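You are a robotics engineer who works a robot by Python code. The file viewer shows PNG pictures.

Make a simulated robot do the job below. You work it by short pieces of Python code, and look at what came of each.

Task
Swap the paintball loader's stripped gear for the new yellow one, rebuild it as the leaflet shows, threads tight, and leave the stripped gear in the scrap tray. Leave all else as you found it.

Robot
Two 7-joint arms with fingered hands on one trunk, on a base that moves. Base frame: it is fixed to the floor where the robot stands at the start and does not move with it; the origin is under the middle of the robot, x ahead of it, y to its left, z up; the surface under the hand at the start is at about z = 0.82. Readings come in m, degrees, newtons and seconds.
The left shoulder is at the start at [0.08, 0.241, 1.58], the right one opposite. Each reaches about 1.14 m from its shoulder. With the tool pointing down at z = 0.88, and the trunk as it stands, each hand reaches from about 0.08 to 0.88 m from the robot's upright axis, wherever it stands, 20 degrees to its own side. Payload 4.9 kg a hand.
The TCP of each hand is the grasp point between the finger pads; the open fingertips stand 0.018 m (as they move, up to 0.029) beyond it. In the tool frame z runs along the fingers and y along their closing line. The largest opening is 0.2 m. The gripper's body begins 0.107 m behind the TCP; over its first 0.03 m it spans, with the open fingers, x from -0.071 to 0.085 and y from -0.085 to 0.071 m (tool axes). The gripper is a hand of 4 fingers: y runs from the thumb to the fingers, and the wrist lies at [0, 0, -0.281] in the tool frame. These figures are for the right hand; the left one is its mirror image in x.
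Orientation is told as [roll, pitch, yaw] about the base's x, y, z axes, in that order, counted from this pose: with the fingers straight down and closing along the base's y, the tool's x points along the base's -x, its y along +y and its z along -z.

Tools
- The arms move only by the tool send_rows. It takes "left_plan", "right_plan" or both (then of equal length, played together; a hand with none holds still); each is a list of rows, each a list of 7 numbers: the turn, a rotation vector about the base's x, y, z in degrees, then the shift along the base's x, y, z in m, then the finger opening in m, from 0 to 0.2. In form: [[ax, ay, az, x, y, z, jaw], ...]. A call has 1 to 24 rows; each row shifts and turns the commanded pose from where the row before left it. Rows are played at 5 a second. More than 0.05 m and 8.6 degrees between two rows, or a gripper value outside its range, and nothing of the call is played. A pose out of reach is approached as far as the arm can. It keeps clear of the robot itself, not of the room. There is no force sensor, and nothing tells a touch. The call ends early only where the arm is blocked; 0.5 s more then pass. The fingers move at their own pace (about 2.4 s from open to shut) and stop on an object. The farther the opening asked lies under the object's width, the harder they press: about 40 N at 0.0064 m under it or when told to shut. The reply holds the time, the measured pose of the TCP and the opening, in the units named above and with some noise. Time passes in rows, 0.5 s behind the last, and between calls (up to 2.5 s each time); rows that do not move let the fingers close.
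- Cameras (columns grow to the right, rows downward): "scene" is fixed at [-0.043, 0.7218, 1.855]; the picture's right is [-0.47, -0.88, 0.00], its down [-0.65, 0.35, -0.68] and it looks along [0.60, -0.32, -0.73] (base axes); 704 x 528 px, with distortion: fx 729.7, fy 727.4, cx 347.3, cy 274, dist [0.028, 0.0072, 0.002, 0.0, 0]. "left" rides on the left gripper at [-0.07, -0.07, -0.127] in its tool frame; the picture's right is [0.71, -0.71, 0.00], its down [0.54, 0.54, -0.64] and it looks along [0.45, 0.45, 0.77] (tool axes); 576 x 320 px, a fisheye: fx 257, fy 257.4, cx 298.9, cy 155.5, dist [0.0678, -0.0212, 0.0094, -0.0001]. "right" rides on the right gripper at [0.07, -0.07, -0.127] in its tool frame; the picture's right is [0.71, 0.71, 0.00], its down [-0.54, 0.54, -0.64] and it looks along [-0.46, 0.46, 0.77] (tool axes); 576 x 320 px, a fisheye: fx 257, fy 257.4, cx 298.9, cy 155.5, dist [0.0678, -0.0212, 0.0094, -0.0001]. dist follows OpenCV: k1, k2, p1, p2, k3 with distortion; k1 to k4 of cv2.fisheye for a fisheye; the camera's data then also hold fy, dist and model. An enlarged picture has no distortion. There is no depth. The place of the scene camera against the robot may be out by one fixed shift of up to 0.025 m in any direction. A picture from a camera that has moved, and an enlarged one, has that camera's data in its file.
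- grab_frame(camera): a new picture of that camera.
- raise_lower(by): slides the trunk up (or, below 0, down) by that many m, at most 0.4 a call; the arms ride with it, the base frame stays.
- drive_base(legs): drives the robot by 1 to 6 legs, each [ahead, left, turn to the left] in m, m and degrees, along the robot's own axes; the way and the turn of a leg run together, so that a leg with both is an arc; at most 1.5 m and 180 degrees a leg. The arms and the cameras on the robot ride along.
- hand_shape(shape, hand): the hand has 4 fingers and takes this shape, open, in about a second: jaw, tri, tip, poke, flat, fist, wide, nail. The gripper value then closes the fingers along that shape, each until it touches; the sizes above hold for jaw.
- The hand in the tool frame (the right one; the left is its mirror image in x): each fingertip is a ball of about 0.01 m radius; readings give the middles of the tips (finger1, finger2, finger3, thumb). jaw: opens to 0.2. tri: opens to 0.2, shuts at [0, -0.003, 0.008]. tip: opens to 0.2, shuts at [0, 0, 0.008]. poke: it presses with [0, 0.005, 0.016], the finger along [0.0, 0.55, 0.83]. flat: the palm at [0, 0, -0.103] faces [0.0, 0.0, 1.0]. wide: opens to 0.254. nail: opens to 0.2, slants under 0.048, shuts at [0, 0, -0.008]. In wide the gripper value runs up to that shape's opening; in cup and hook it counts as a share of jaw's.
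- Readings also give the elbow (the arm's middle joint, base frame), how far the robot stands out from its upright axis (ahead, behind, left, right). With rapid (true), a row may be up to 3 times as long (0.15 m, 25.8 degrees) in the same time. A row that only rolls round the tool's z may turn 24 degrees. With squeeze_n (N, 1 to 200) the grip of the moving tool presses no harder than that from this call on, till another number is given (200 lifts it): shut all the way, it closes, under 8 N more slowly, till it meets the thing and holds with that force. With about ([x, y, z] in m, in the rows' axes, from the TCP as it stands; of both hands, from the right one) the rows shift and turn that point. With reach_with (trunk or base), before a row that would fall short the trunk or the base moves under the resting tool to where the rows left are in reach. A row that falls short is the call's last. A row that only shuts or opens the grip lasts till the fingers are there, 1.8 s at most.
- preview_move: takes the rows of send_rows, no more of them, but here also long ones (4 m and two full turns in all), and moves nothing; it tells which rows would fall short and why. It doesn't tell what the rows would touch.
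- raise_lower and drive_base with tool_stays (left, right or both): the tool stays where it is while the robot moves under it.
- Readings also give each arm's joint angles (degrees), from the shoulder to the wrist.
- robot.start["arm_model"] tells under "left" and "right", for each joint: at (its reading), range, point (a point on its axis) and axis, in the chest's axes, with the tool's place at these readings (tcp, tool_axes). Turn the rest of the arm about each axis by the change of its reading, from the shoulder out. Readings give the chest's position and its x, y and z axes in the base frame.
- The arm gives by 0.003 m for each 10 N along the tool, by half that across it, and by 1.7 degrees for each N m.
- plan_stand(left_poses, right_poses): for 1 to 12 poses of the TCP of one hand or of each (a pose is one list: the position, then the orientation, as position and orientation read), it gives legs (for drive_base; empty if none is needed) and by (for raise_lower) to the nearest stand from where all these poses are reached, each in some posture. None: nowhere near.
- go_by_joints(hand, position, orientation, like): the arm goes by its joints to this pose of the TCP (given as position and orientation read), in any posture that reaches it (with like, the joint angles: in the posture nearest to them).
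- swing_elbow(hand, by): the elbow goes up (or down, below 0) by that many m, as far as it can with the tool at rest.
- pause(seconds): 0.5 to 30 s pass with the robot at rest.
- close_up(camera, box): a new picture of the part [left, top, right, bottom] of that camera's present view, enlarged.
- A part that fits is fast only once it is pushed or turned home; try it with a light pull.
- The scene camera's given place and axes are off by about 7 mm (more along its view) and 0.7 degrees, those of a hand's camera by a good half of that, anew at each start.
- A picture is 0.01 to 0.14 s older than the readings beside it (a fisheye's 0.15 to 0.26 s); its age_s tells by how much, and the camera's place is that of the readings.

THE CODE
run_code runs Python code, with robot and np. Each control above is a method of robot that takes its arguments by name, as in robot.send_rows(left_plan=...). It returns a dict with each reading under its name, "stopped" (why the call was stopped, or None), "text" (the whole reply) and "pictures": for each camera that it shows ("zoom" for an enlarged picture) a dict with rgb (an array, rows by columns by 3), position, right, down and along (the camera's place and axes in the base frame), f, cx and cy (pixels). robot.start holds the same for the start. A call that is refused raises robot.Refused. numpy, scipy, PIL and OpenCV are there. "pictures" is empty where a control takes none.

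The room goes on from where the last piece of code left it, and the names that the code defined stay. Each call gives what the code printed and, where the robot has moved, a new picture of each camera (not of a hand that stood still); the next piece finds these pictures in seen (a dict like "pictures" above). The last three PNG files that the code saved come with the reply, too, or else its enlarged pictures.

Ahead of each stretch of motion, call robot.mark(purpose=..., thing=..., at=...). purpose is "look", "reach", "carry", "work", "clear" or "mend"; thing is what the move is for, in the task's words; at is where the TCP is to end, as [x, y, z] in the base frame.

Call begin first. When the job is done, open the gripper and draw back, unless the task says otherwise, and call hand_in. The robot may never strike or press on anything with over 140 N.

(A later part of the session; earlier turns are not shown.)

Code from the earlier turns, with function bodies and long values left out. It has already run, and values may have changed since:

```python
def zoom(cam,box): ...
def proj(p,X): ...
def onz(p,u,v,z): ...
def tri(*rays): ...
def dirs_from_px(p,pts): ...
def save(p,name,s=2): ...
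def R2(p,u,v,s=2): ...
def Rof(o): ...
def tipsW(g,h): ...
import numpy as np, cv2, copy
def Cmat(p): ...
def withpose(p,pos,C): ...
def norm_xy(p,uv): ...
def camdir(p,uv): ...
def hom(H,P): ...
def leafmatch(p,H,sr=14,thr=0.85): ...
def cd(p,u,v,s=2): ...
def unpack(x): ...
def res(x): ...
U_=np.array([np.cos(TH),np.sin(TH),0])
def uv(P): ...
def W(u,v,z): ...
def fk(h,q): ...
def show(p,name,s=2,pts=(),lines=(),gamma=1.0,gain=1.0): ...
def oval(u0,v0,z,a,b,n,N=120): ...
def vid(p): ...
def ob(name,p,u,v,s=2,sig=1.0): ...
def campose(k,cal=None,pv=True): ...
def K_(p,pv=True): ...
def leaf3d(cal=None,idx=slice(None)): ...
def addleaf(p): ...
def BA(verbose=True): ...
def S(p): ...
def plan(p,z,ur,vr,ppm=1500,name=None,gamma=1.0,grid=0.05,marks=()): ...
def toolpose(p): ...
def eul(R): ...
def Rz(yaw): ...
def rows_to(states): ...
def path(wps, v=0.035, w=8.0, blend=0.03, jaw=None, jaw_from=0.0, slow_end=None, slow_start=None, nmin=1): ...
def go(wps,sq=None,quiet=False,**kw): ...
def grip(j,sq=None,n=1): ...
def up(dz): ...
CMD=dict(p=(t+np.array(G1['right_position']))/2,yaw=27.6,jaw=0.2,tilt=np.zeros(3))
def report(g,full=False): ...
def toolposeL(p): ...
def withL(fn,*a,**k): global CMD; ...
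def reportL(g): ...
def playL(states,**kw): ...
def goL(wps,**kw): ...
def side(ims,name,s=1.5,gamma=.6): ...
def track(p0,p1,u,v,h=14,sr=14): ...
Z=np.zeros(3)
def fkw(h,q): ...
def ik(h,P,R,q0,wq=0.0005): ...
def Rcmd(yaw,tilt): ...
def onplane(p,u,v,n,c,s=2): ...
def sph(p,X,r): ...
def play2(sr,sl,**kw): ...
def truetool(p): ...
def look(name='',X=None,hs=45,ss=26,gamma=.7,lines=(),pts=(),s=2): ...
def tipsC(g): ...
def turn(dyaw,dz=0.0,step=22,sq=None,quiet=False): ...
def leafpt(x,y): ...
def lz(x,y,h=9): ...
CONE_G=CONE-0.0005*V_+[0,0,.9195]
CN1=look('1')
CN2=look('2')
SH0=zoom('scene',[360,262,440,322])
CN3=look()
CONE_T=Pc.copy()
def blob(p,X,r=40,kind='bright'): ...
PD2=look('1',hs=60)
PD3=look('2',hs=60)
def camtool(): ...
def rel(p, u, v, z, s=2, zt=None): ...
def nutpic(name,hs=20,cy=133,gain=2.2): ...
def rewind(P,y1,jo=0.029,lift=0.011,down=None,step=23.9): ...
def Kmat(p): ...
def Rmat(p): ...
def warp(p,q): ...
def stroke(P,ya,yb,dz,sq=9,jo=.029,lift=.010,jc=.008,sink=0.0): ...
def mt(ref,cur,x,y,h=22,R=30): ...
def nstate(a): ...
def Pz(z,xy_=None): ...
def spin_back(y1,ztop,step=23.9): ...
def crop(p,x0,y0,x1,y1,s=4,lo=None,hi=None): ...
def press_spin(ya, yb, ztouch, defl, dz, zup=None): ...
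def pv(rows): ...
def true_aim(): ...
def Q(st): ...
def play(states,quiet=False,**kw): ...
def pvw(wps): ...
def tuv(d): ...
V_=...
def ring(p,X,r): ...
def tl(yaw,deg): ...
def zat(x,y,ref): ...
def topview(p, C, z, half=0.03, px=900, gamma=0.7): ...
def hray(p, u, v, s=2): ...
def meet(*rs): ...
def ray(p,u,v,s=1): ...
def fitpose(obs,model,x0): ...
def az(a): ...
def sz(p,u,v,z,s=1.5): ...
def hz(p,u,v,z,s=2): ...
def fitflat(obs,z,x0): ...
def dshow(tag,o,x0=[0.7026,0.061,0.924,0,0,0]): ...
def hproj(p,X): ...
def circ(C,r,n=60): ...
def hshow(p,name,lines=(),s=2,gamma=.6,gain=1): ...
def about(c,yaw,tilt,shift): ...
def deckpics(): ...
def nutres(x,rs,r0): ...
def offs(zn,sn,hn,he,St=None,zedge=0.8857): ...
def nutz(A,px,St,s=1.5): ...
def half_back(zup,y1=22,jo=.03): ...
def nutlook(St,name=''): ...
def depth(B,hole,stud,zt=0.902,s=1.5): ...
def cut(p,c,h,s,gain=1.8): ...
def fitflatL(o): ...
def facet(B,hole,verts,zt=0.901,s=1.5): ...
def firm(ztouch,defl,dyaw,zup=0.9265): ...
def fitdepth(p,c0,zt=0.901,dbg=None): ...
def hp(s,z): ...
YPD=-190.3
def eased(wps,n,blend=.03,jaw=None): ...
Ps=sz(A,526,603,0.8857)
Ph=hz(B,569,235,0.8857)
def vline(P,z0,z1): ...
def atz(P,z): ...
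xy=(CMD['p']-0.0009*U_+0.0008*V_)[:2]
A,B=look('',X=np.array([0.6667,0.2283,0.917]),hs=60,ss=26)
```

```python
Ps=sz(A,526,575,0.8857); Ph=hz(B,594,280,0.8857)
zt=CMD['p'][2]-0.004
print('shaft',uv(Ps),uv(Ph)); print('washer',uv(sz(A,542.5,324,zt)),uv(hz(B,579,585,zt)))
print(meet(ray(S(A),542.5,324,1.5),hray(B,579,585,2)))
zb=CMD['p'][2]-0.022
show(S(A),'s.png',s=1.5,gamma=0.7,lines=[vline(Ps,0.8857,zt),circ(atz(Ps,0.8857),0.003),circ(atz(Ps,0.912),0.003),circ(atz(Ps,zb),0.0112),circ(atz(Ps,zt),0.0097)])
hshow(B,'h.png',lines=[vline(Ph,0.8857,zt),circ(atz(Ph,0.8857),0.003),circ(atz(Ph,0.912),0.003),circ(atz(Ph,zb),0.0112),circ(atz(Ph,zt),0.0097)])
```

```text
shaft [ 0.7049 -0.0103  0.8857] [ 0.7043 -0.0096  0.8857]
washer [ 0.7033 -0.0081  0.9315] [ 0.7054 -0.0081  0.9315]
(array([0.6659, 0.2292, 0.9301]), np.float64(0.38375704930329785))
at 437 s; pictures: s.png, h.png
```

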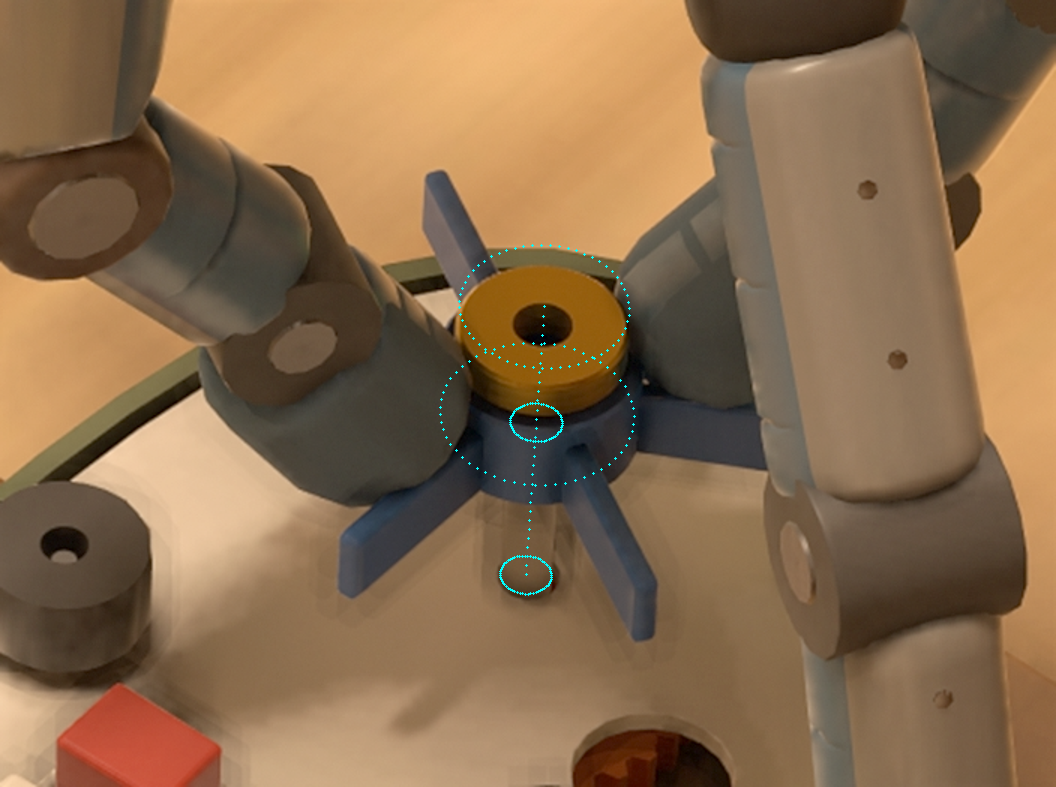

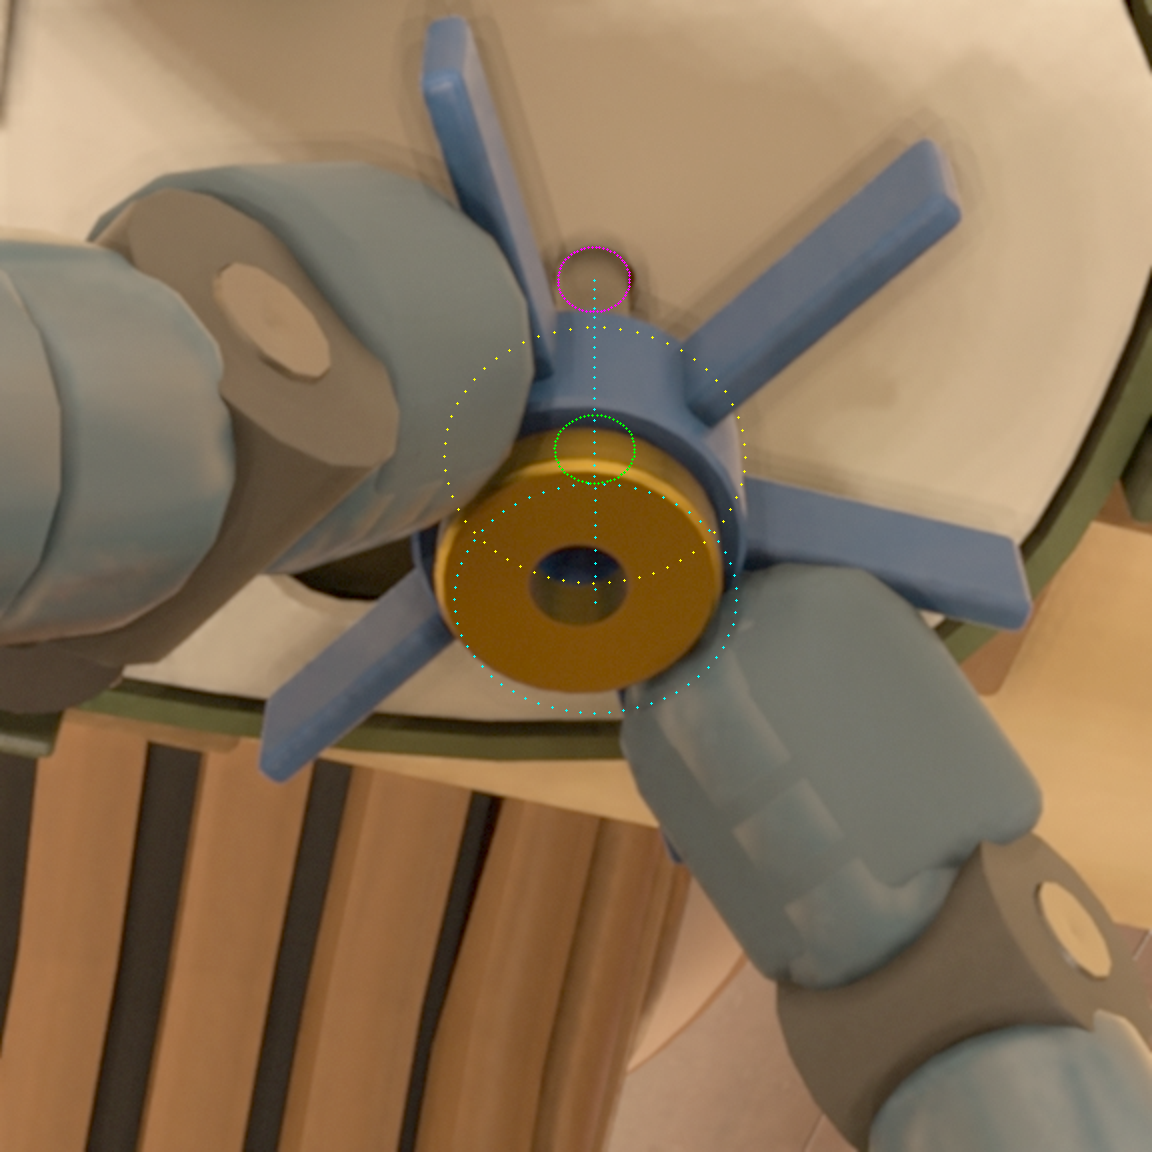

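```python
xy=(CMD['p']+0.0003*U_-0.0005*V_)[:2]
g=play([(Pz(z),YPD,0.012,Z) for z in (0.935,0.9338,0.9325,0.931,0.9295)])
A,B=look('',X=np.array([0.6667,0.2283,0.912]),hs=60,ss=26)
```

```text
t 438.1 stop None | cmd [0.6661 0.2283 0.9295] yaw -190.3 | read-cmd [-0.5  1.   0.9] ori [-0.2, 0.0, 170.1] open 0.0218 | cam-cmd [0.6 0.3 2. ] [ -0.08  -0.11 170.05]
   q [-76.1, 32.9, 90.5, 97.5, -32.8, -95.9, 109.3] tips [[0.1157, 0.0004, 0.0061], [-0.0001, 0.0183, 0.007], [-0.1155, 0.0001, 0.0056], [0.0002, -0.0188, 0.0064]]
at 438 s; pictures: scene, right, s.png, h.png
```

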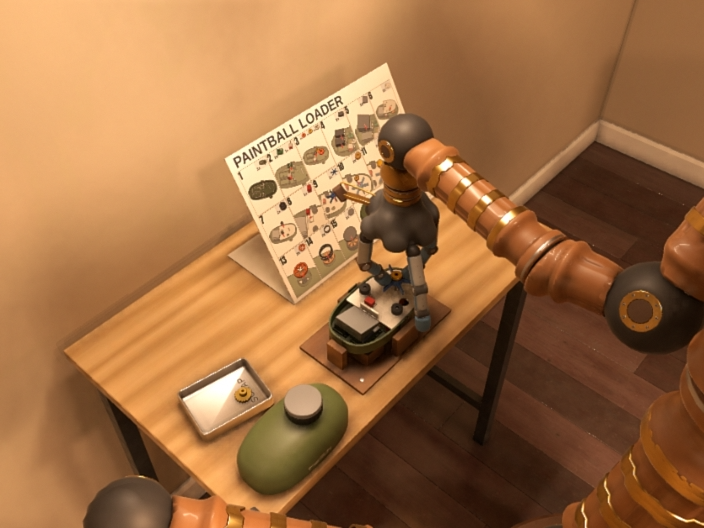

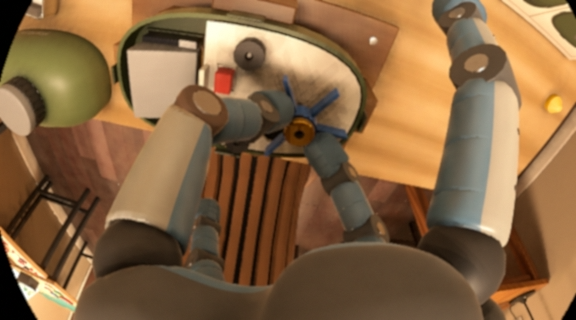

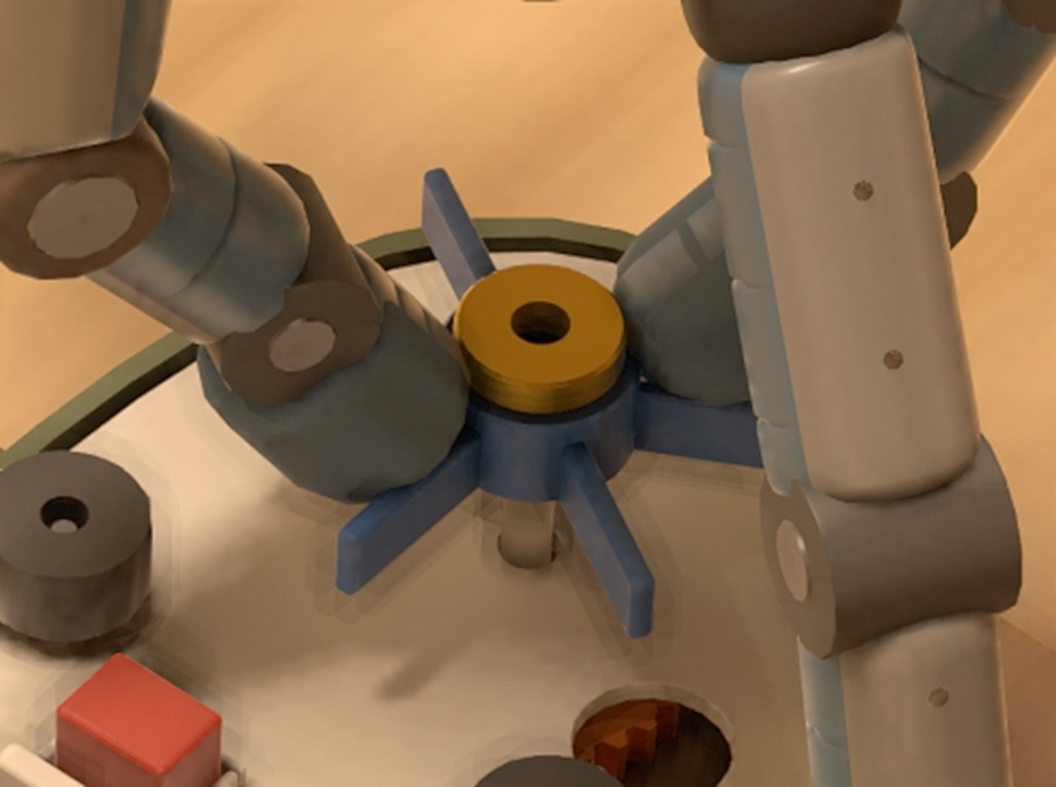

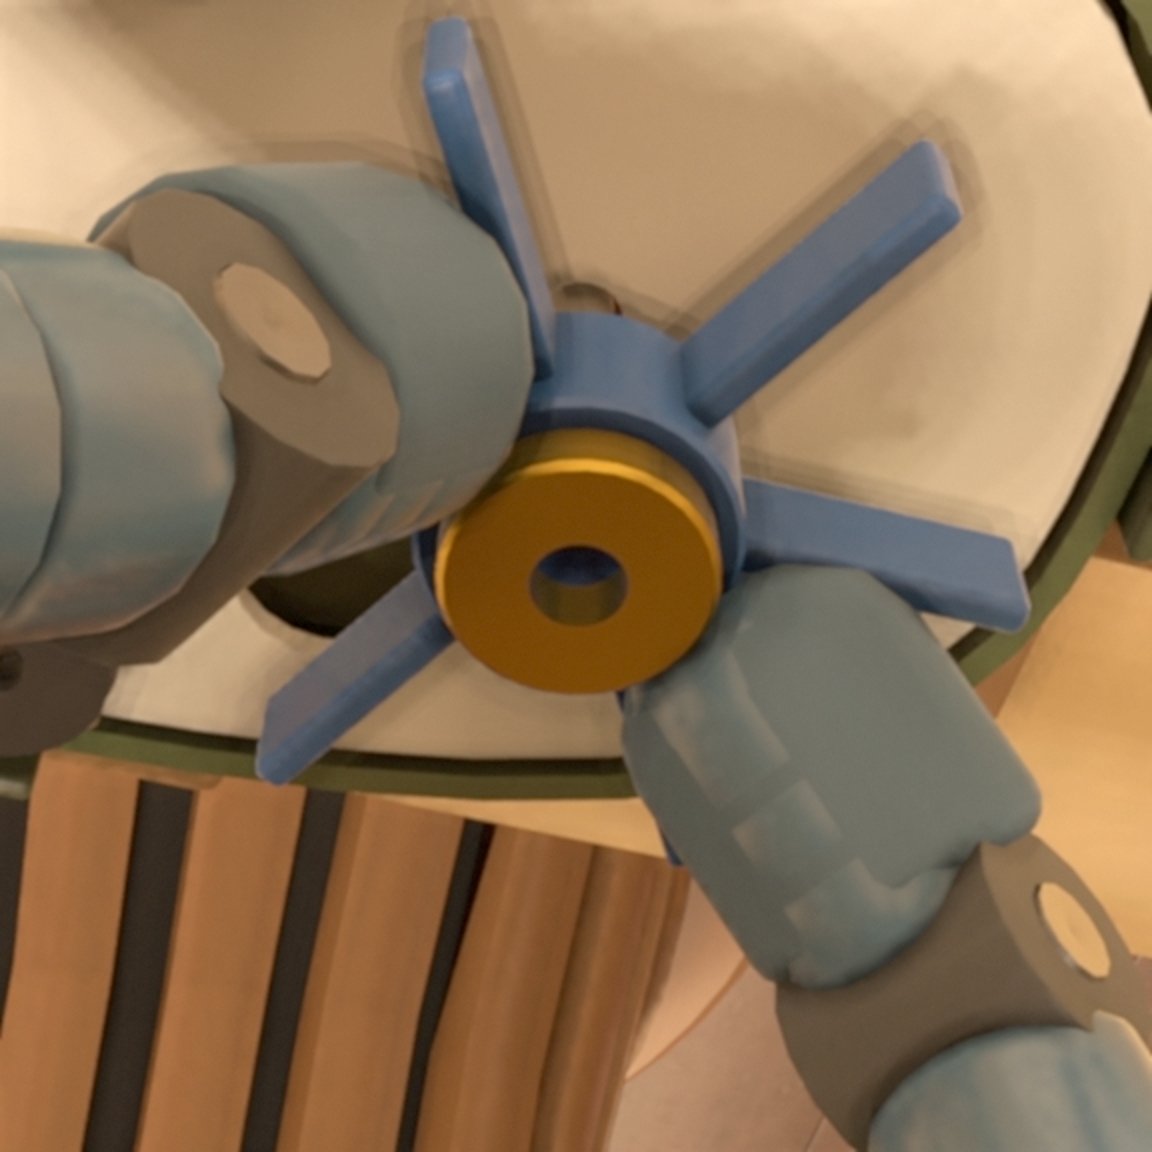

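```python
g=play([(Pz(z),YPD,0.012,Z) for z in (0.9275,0.9255,0.9235,0.922,0.9207,0.9194,0.918,0.9165)])
A,B=look('',X=np.array([0.6667,0.2283,0.902]),hs=60,ss=26)
```

```text
t 440.2 stop None | cmd [0.6661 0.2283 0.9165] yaw -190.3 | read-cmd [ 0.2  0.6 -1.7] ori [-0.2, 0.0, 170.1] open 0.0218 | cam-cmd [0.4 0.3 0.1] [ -0.08  -0.08 170.08]
   q [-76.1, 32.4, 91.0, 95.9, -32.3, -94.3, 109.9] tips [[0.1157, 0.0004, 0.0061], [-0.0001, 0.0183, 0.007], [-0.1155, 0.0001, 0.0056], [0.0002, -0.0188, 0.0064]]
at 440 s; pictures: scene, right, s.png, h.png
```

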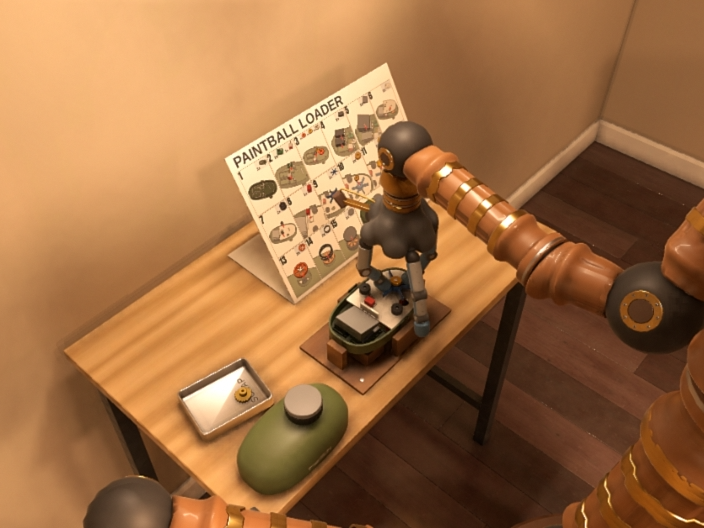

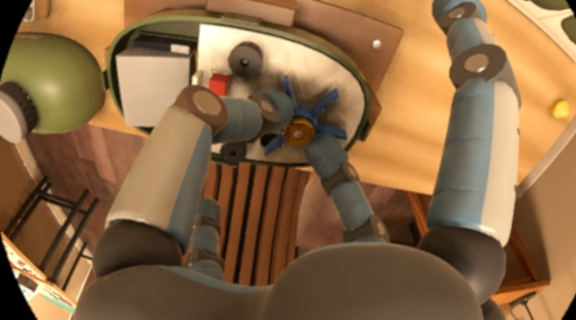

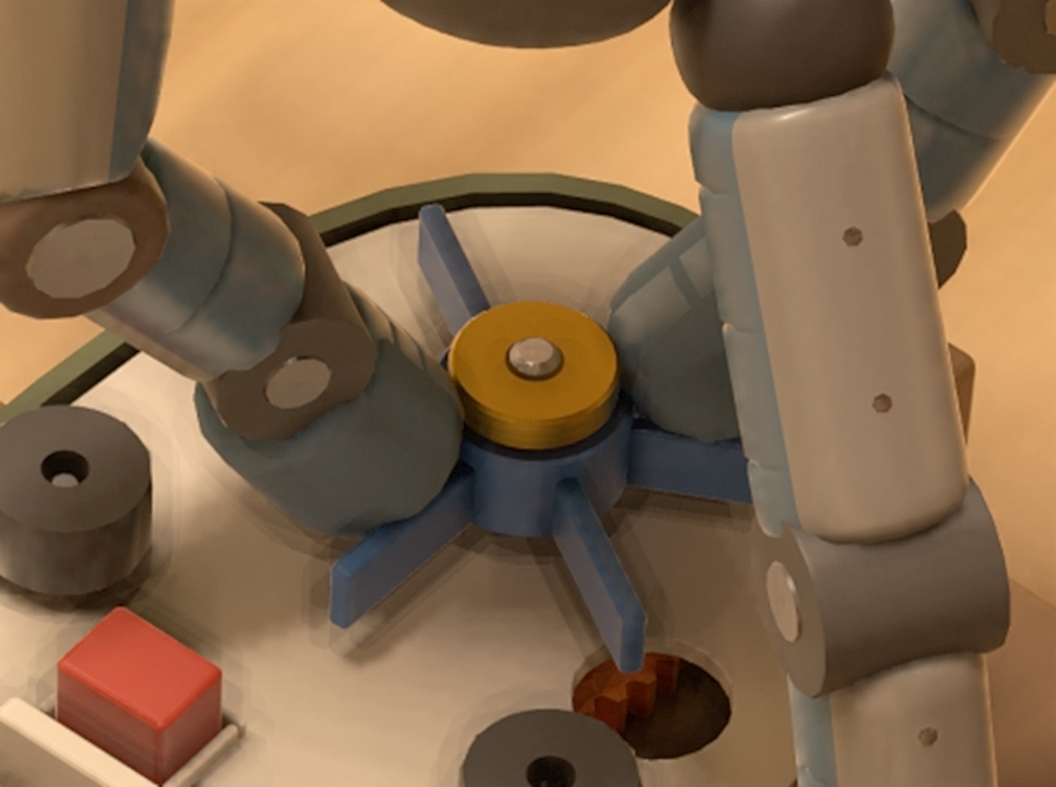

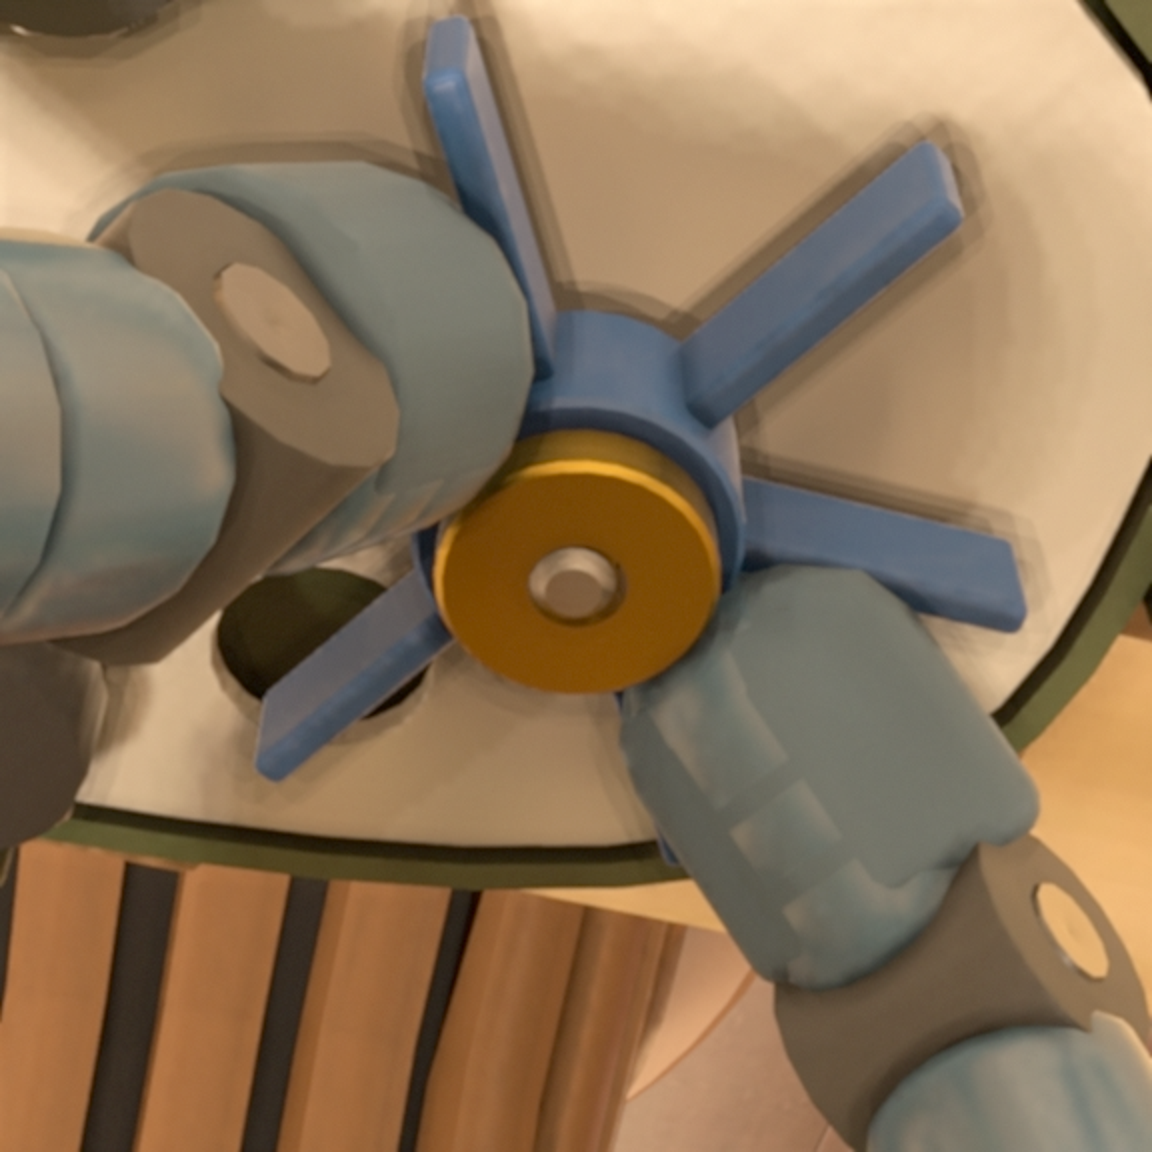

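```python
g=play([(Pz(z),YPD,0.012,Z) for z in (0.9142,0.912,0.910,0.9087,0.9075)])
A,B=look('',X=np.array([0.6667,0.2283,0.897]),hs=60,ss=26)
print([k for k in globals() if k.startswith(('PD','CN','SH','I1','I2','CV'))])
```

```text
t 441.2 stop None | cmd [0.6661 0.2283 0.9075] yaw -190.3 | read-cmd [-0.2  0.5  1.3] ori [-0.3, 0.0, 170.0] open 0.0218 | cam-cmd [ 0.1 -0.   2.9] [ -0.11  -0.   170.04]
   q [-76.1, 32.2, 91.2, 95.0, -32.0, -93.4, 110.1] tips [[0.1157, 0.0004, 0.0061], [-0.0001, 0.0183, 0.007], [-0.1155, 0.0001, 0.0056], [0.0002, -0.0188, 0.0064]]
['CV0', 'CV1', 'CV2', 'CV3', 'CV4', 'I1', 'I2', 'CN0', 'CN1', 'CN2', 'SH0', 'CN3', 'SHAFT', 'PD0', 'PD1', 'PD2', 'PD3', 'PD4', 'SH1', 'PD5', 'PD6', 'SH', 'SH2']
at 441 s; pictures: scene, right, s.png, h.png
```

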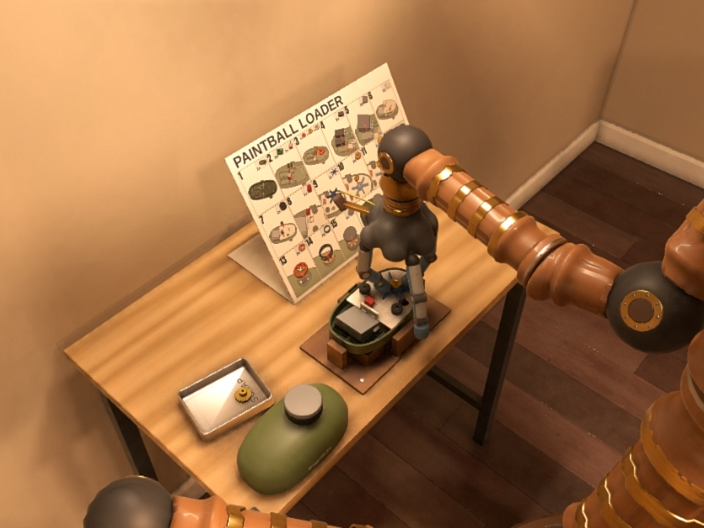

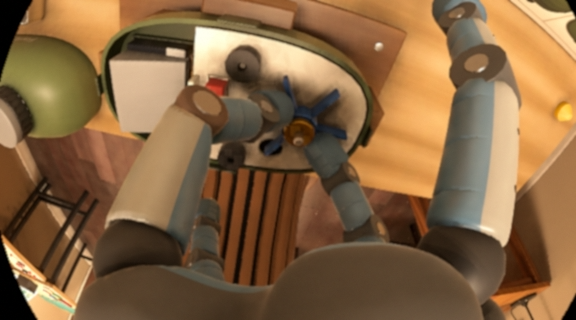

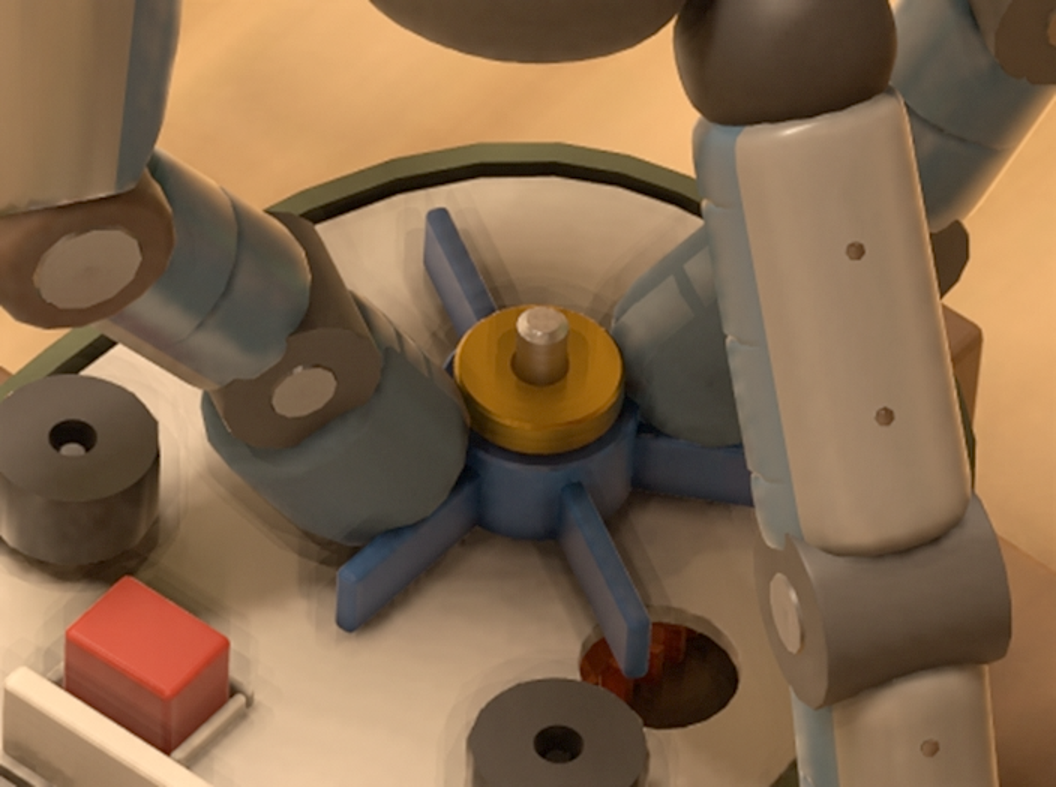

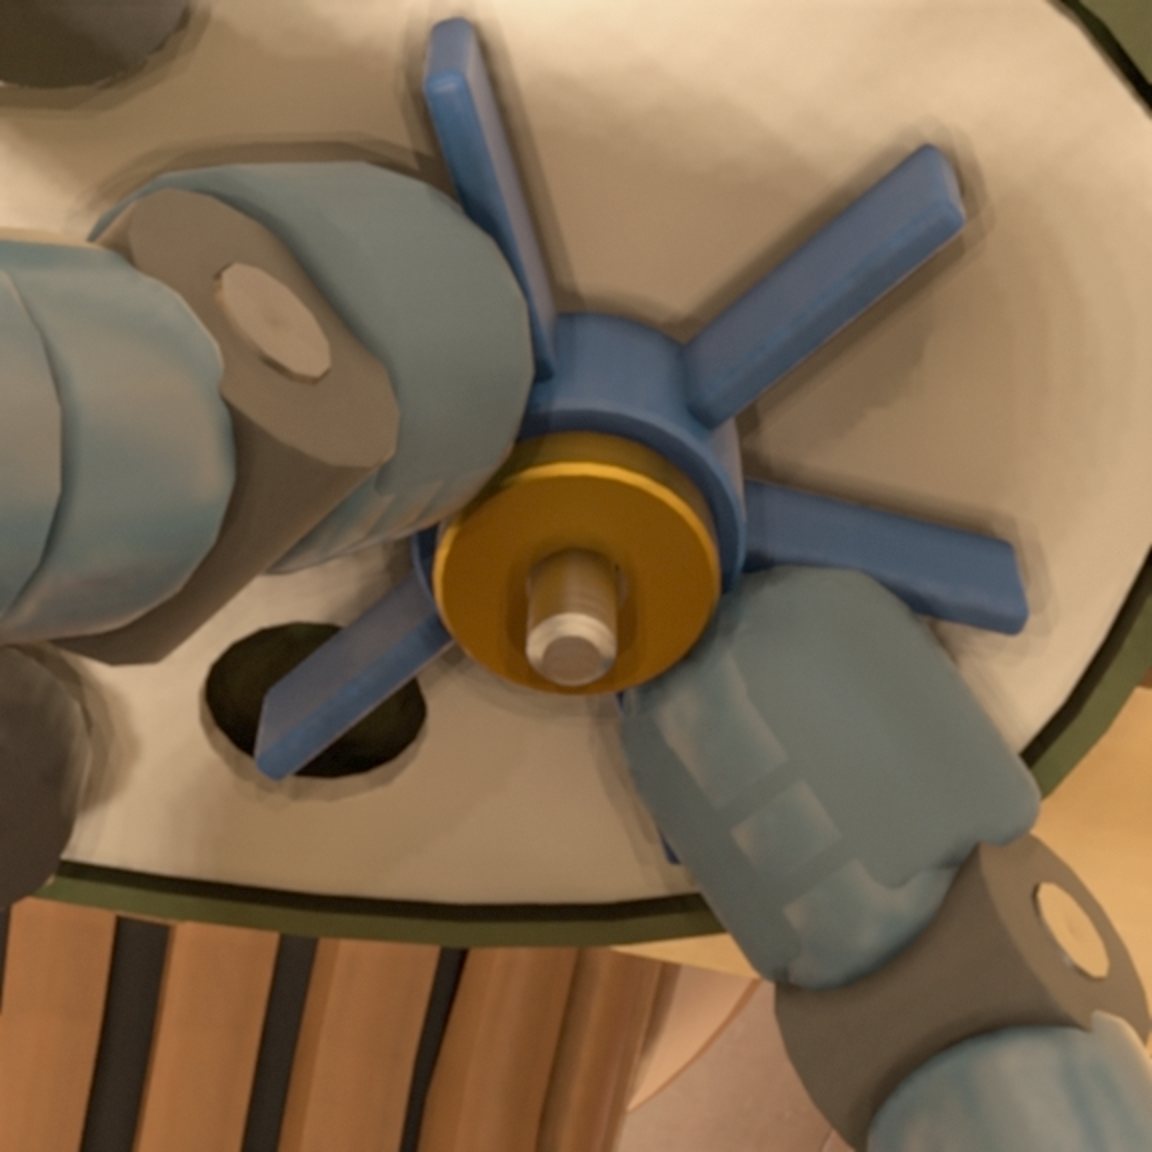

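```python
for k in ['PD0','PD1','PD2','PD3','SH0','CN0','CN1','CN2','CN3','I1','I2']:
    p=globals()[k]
    if isinstance(p,dict): print(k,p['rgb'].shape,np.round(p['position'],3),round(p['f']))
    else: print(k,type(p))
PDA,PDB=A,B
show(SH0,'r1.png',s=1.5,gamma=0.7)
show(PD3,'r2.png',s=1.5,gamma=0.7)
show(PD2,'r3.png',s=1.5,gamma=0.7)
```

```text
PD0 <class 'tuple'>
PD1 <class 'tuple'>
PD2 <class 'tuple'>
PD3 <class 'tuple'>
SH0 (525, 704, 3) [-0.043  0.722  1.855] 6369
CN0 <class 'tuple'>
CN1 <class 'tuple'>
CN2 <class 'tuple'>
CN3 <class 'tuple'>
I1 (525, 704, 3) [-0.043  0.722  1.855] 6369
I2 (525, 704, 3) [-0.043  0.722  1.855] 5098
Traceback (most recent call last):
  File "code256", line 7, in <module>
    show(PD3,'r2.png',s=1.5,gamma=0.7)
    ~~~~^^^^^^^^^^^^^^^^^^^^^^^^^^^^^^
  File "code12", line 2, in show
    a=(np.clip(p['rgb']/255.*gain,0,1)**gamma*255).astype(np.uint8)
               ~^^^^^^^
TypeError: tuple indices must be integers or slices, not str
at 441 s; pictures: r1.png
```

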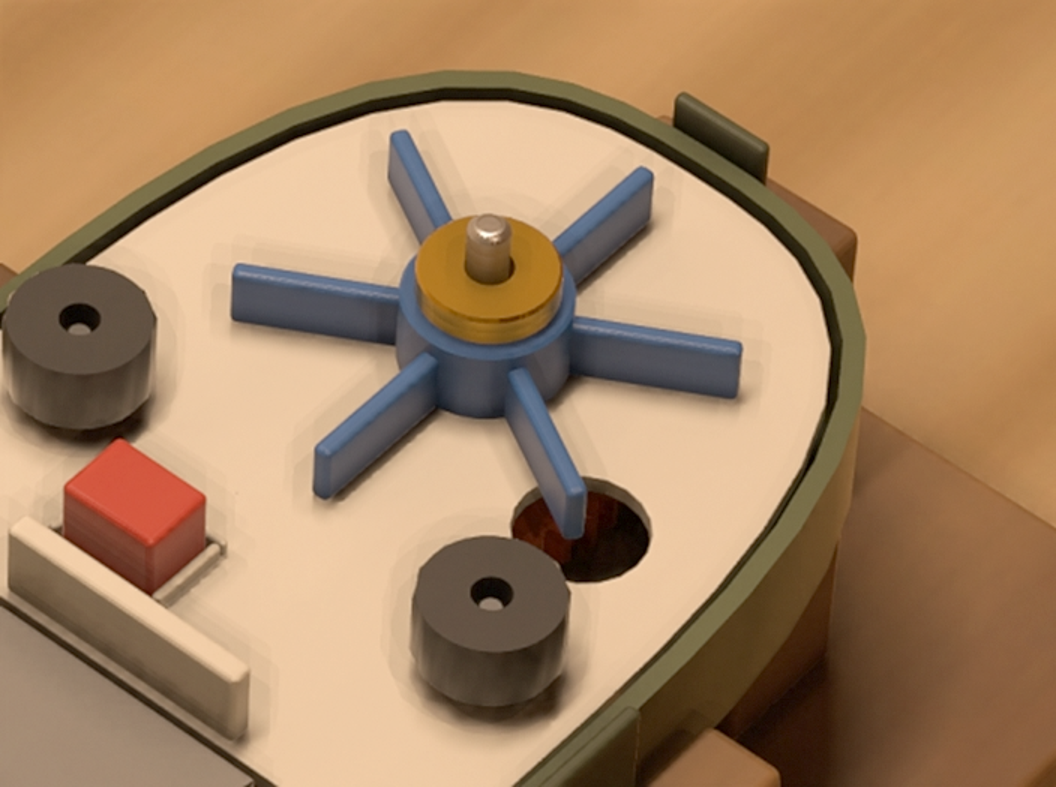

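```python
robot.mark(purpose='clear',thing='blue paddle with brass washer',at=[float(xy[0]),float(xy[1]),0.96])
g=play([(Pz(0.9085),YPD,0.038,Z)],quiet=True)
g=play([(Pz(z),YPD,j,Z) for z,j in ((0.912,0.038),(0.922,0.04),(0.938,0.05),(0.953,0.06),(0.96,0.07))])
A,B=look('',X=np.array([0.6667,0.2283,0.897]),hs=60,ss=30)
print(CONE_T,CONE_G,uv(CONE_T))
```

```text
t 443.4 stop None | cmd [0.6661 0.2283 0.96  ] yaw -190.3 | read-cmd [0.  0.3 1. ] ori [-0.3, 0.0, 170.1] open 0.0694 | cam-cmd [ 0.3 -0.1  1.4] [ -0.18  -0.06 170.08]
   q [-75.7, 34.0, 89.0, 100.7, -34.2, -99.3, 108.2] tips [[0.1465, 0.0002, -0.0134], [0.0005, 0.044, 0.008], [-0.1391, 0.0001, -0.0062], [-0.0001, -0.0448, 0.0078]]
[ 0.8554 -0.0602  0.8378] [0.6648 0.2256 0.9195] [ 0.785  -0.345   0.8378]
at 443 s; pictures: scene, right, s.png, h.png
```

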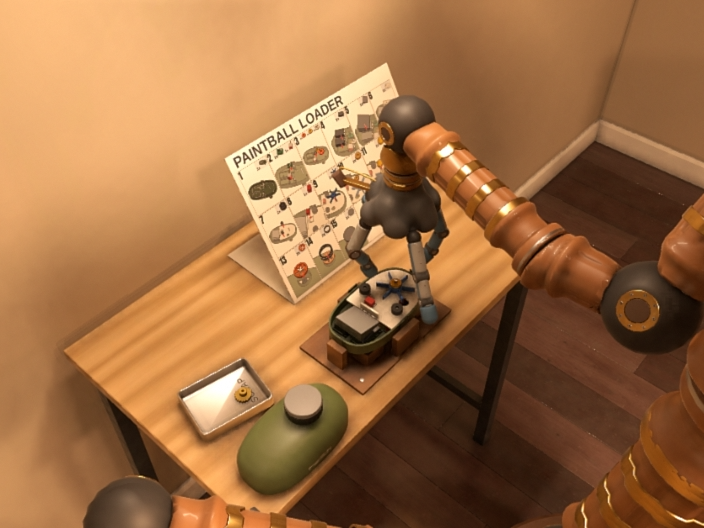

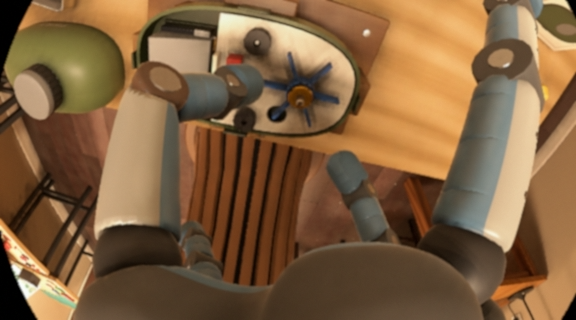

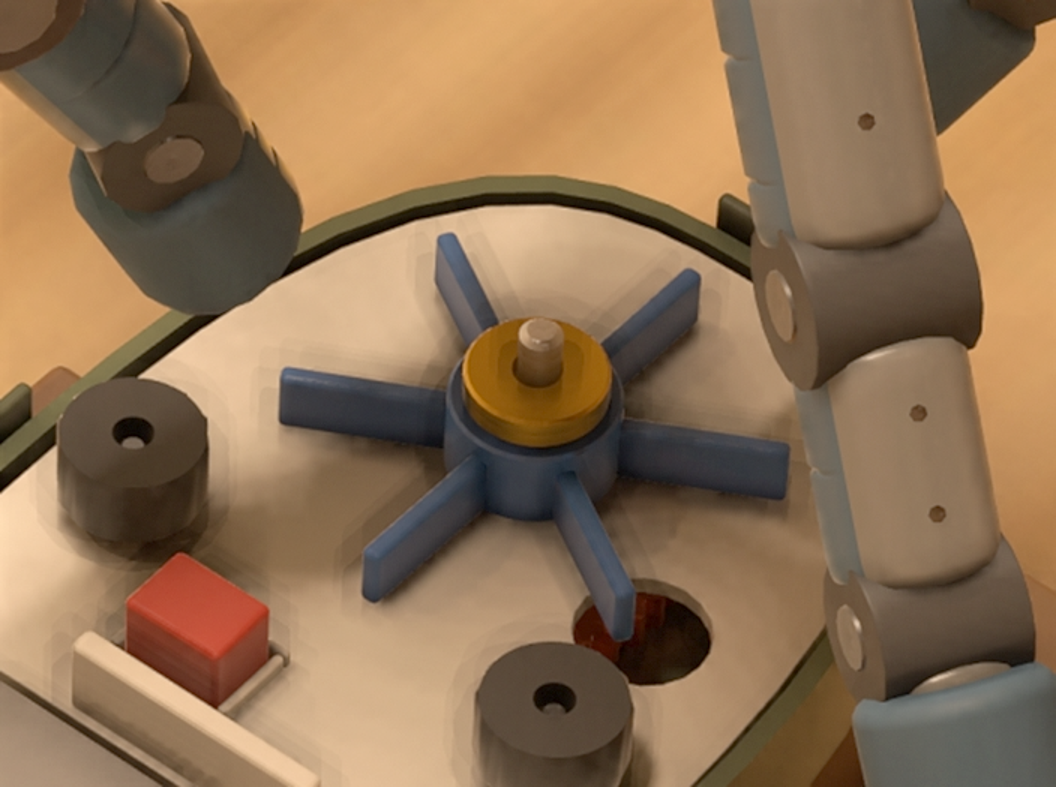

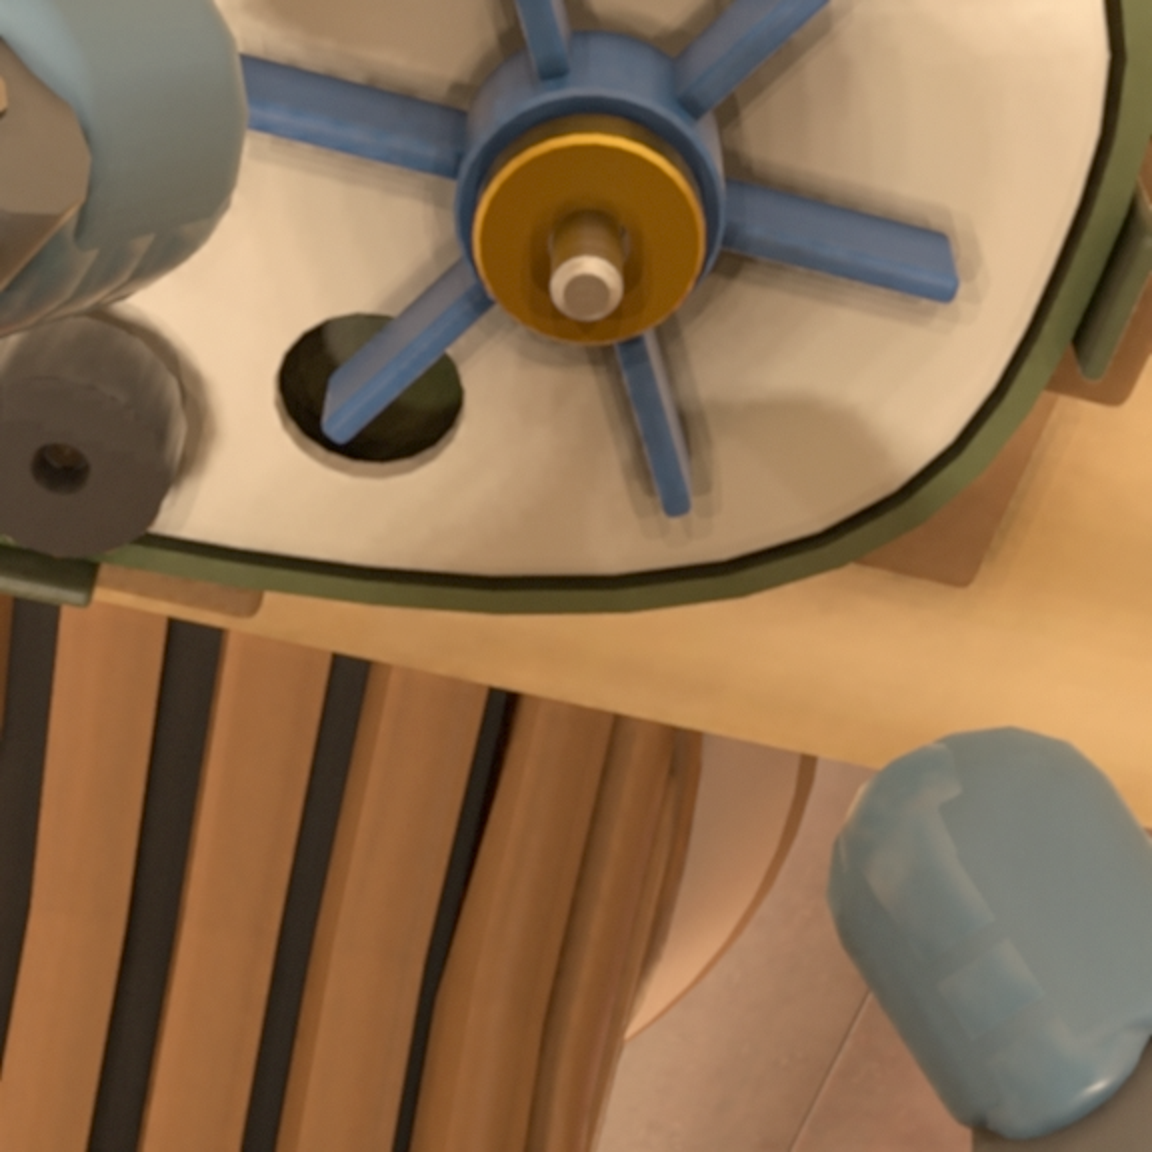

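```python
SHs=sz(A,541,331,0.912); SHh=hz(B,586,294,0.912)
print(uv(SHs),uv(SHh),meet(ray(S(A),541,331,1.5),hray(B,586,294,2)))
SH3=A
for k in ['CN0','CN1','CN2','CN3']:
    p=globals()[k]; print(k,len(p),[ (q['rgb'].shape,np.round(q['position'],3),round(q['f'])) if isinstance(q,dict) and 'rgb' in q else q for q in p])
from PIL import Image
def sheet(ps,name,h=560,gamma=0.7):
    ims=[]
    for p in ps:
        a=(np.clip(p['rgb']/255.,0,1)**gamma*255).astype(np.uint8); im=Image.fromarray(a); ims.append(im.resize((int(im.width*h/im.height),h),Image.BICUBIC))
    o=Image.new('RGB',(sum(i.width for i in ims),h)); x=0
    for i in ims: o.paste(i,(x,0)); x+=i.width
    o.save(name)
sheet(CN1[:2],'r1.png'); sheet(CN2[:2],'r2.png'); sheet(CN3[:2],'r3.png')
```

```text
[ 0.7046 -0.0096  0.912 ] [ 0.7041 -0.0096  0.912 ] (array([0.6663, 0.2285, 0.9123]), np.float64(0.0975113055044358))
CN0 2 [((525, 704, 3), array([-0.043,  0.722,  1.855]), 7346), ((576, 576, 3), array([0.759, 0.261, 1.05 ]), 1602)]
CN1 2 [((525, 704, 3), array([-0.043,  0.722,  1.855]), 7346), ((576, 576, 3), array([0.719, 0.31 , 1.046]), 1602)]
CN2 2 [((525, 704, 3), array([-0.043,  0.722,  1.855]), 7346), ((576, 576, 3), array([0.719, 0.309, 1.057]), 1602)]
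CN3 2 [((525, 704, 3), array([-0.043,  0.722,  1.855]), 7346), ((576, 576, 3), array([0.91 , 0.022, 0.966]), 1602)]
at 443 s; pictures: r1.png, r2.png, r3.png
```

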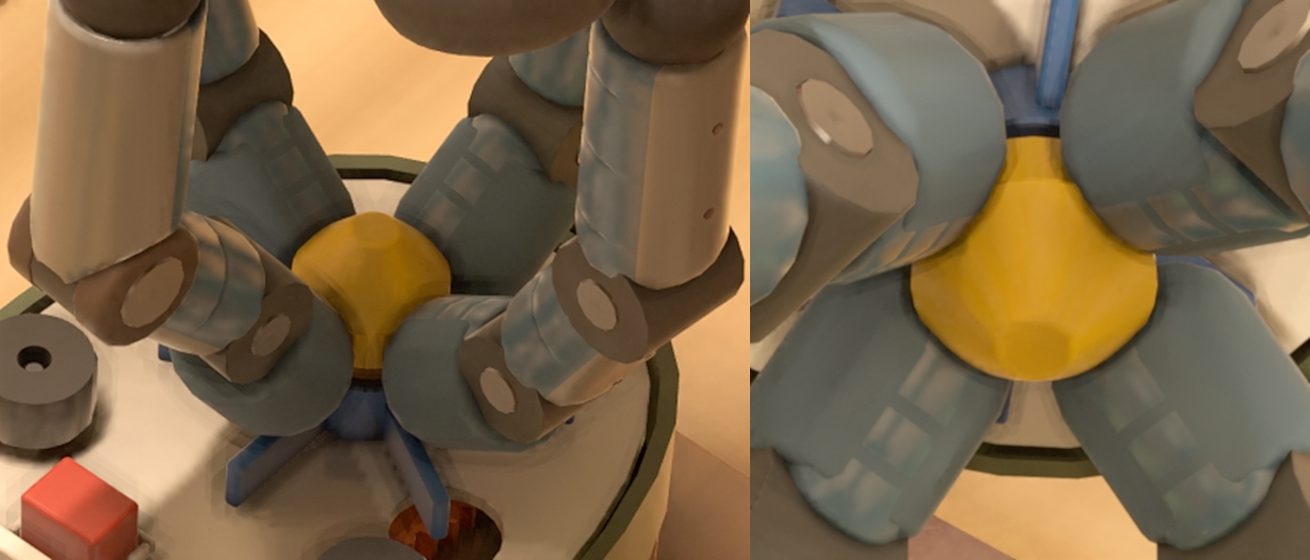

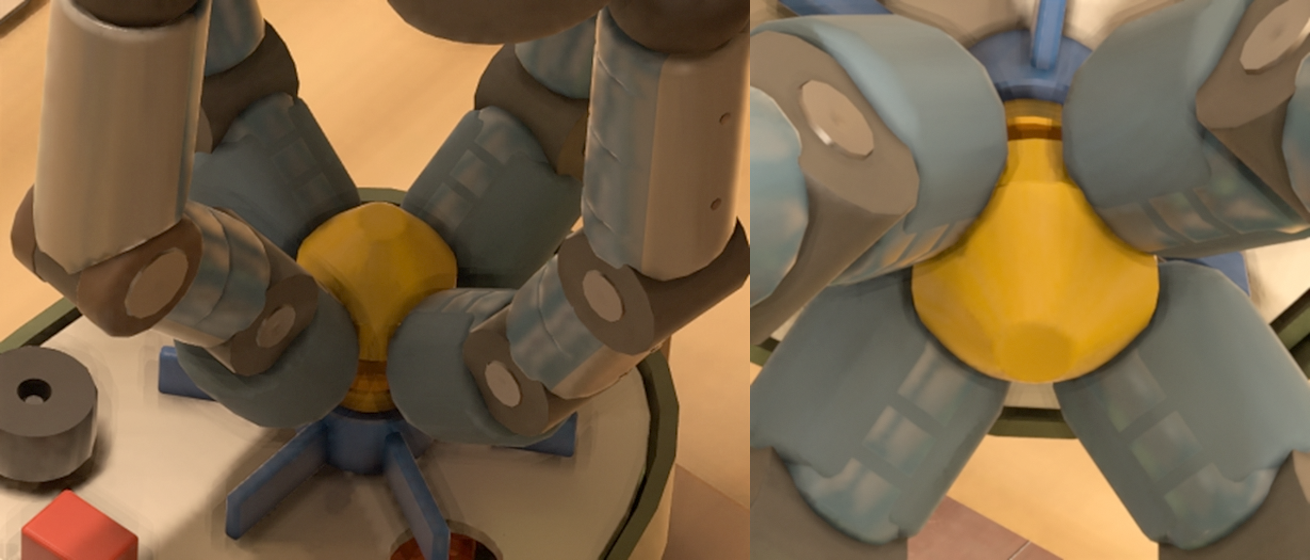

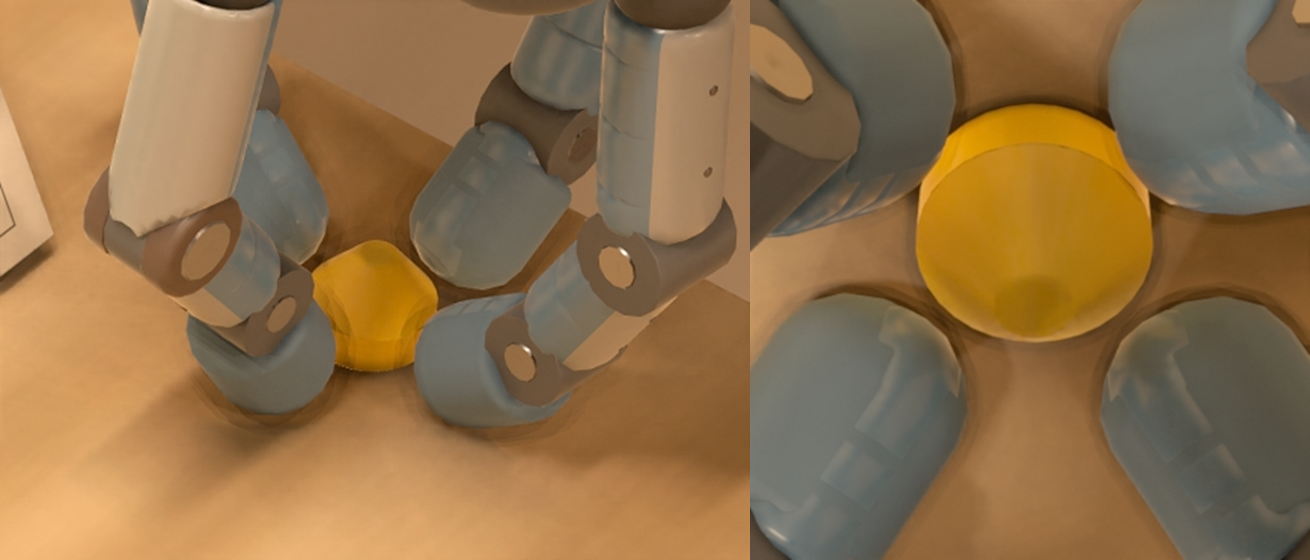

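```python
robot.mark(purpose='reach',thing='yellow cone',at=[float(v) for v in CONE_T])
g=robot.hand_shape(shape='jaw',hand='right'); CMD['jaw']=0.2
print(g['stopped'])
st=path([(W(0.76,-0.24,0.95),-175),(W(0.785,-0.345,0.905),-168),(W(0.785,-0.345,0.868),-168)],v=0.033,w=5,blend=0.04,slow_end=0.03)
st=[(p,y,0.042,t) for p,y,j,t in st]
print(len(st),[np.round(uv(s[0]),3) for s in st])
g=play(st)
A,B=look('',X=W(0.785,-0.345,0.83),hs=60,ss=26)
```

```text
None
13 [array([ 0.708, -0.026,  0.959]), array([ 0.715, -0.053,  0.958]), array([ 0.722, -0.083,  0.957]), array([ 0.729, -0.113,  0.956]), array([ 0.736, -0.143,  0.954]), array([ 0.744, -0.173,  0.953]), array([ 0.751, -0.203,  0.952]), array([ 0.758, -0.233,  0.948]), array([ 0.765, -0.262,  0.94 ]), array([ 0.772, -0.29 ,  0.928]), array([ 0.779, -0.318,  0.916]), array([ 0.784, -0.342,  0.898]), array([ 0.785, -0.345,  0.868])]
t 447.4 stop None | cmd [ 0.8554 -0.0602  0.868 ] yaw -168.0 | read-cmd [-1.2 -0.1  0. ] ori [-0.2, -0.2, -167.7] open 0.0429 | cam-cmd [ 0.5 -0.6  0.5] [  -0.26   -0.2  -167.69]
   q [-22.4, 29.3, 70.6, 78.2, -27.2, -89.1, 60.3] tips [[0.0232, 0.0001, 0.0053], [-0.0008, 0.0236, 0.0047], [-0.0235, 0.0, 0.0047], [-0.0001, -0.0278, 0.006]]
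at 447 s; pictures: scene, right, s.png, h.png
```

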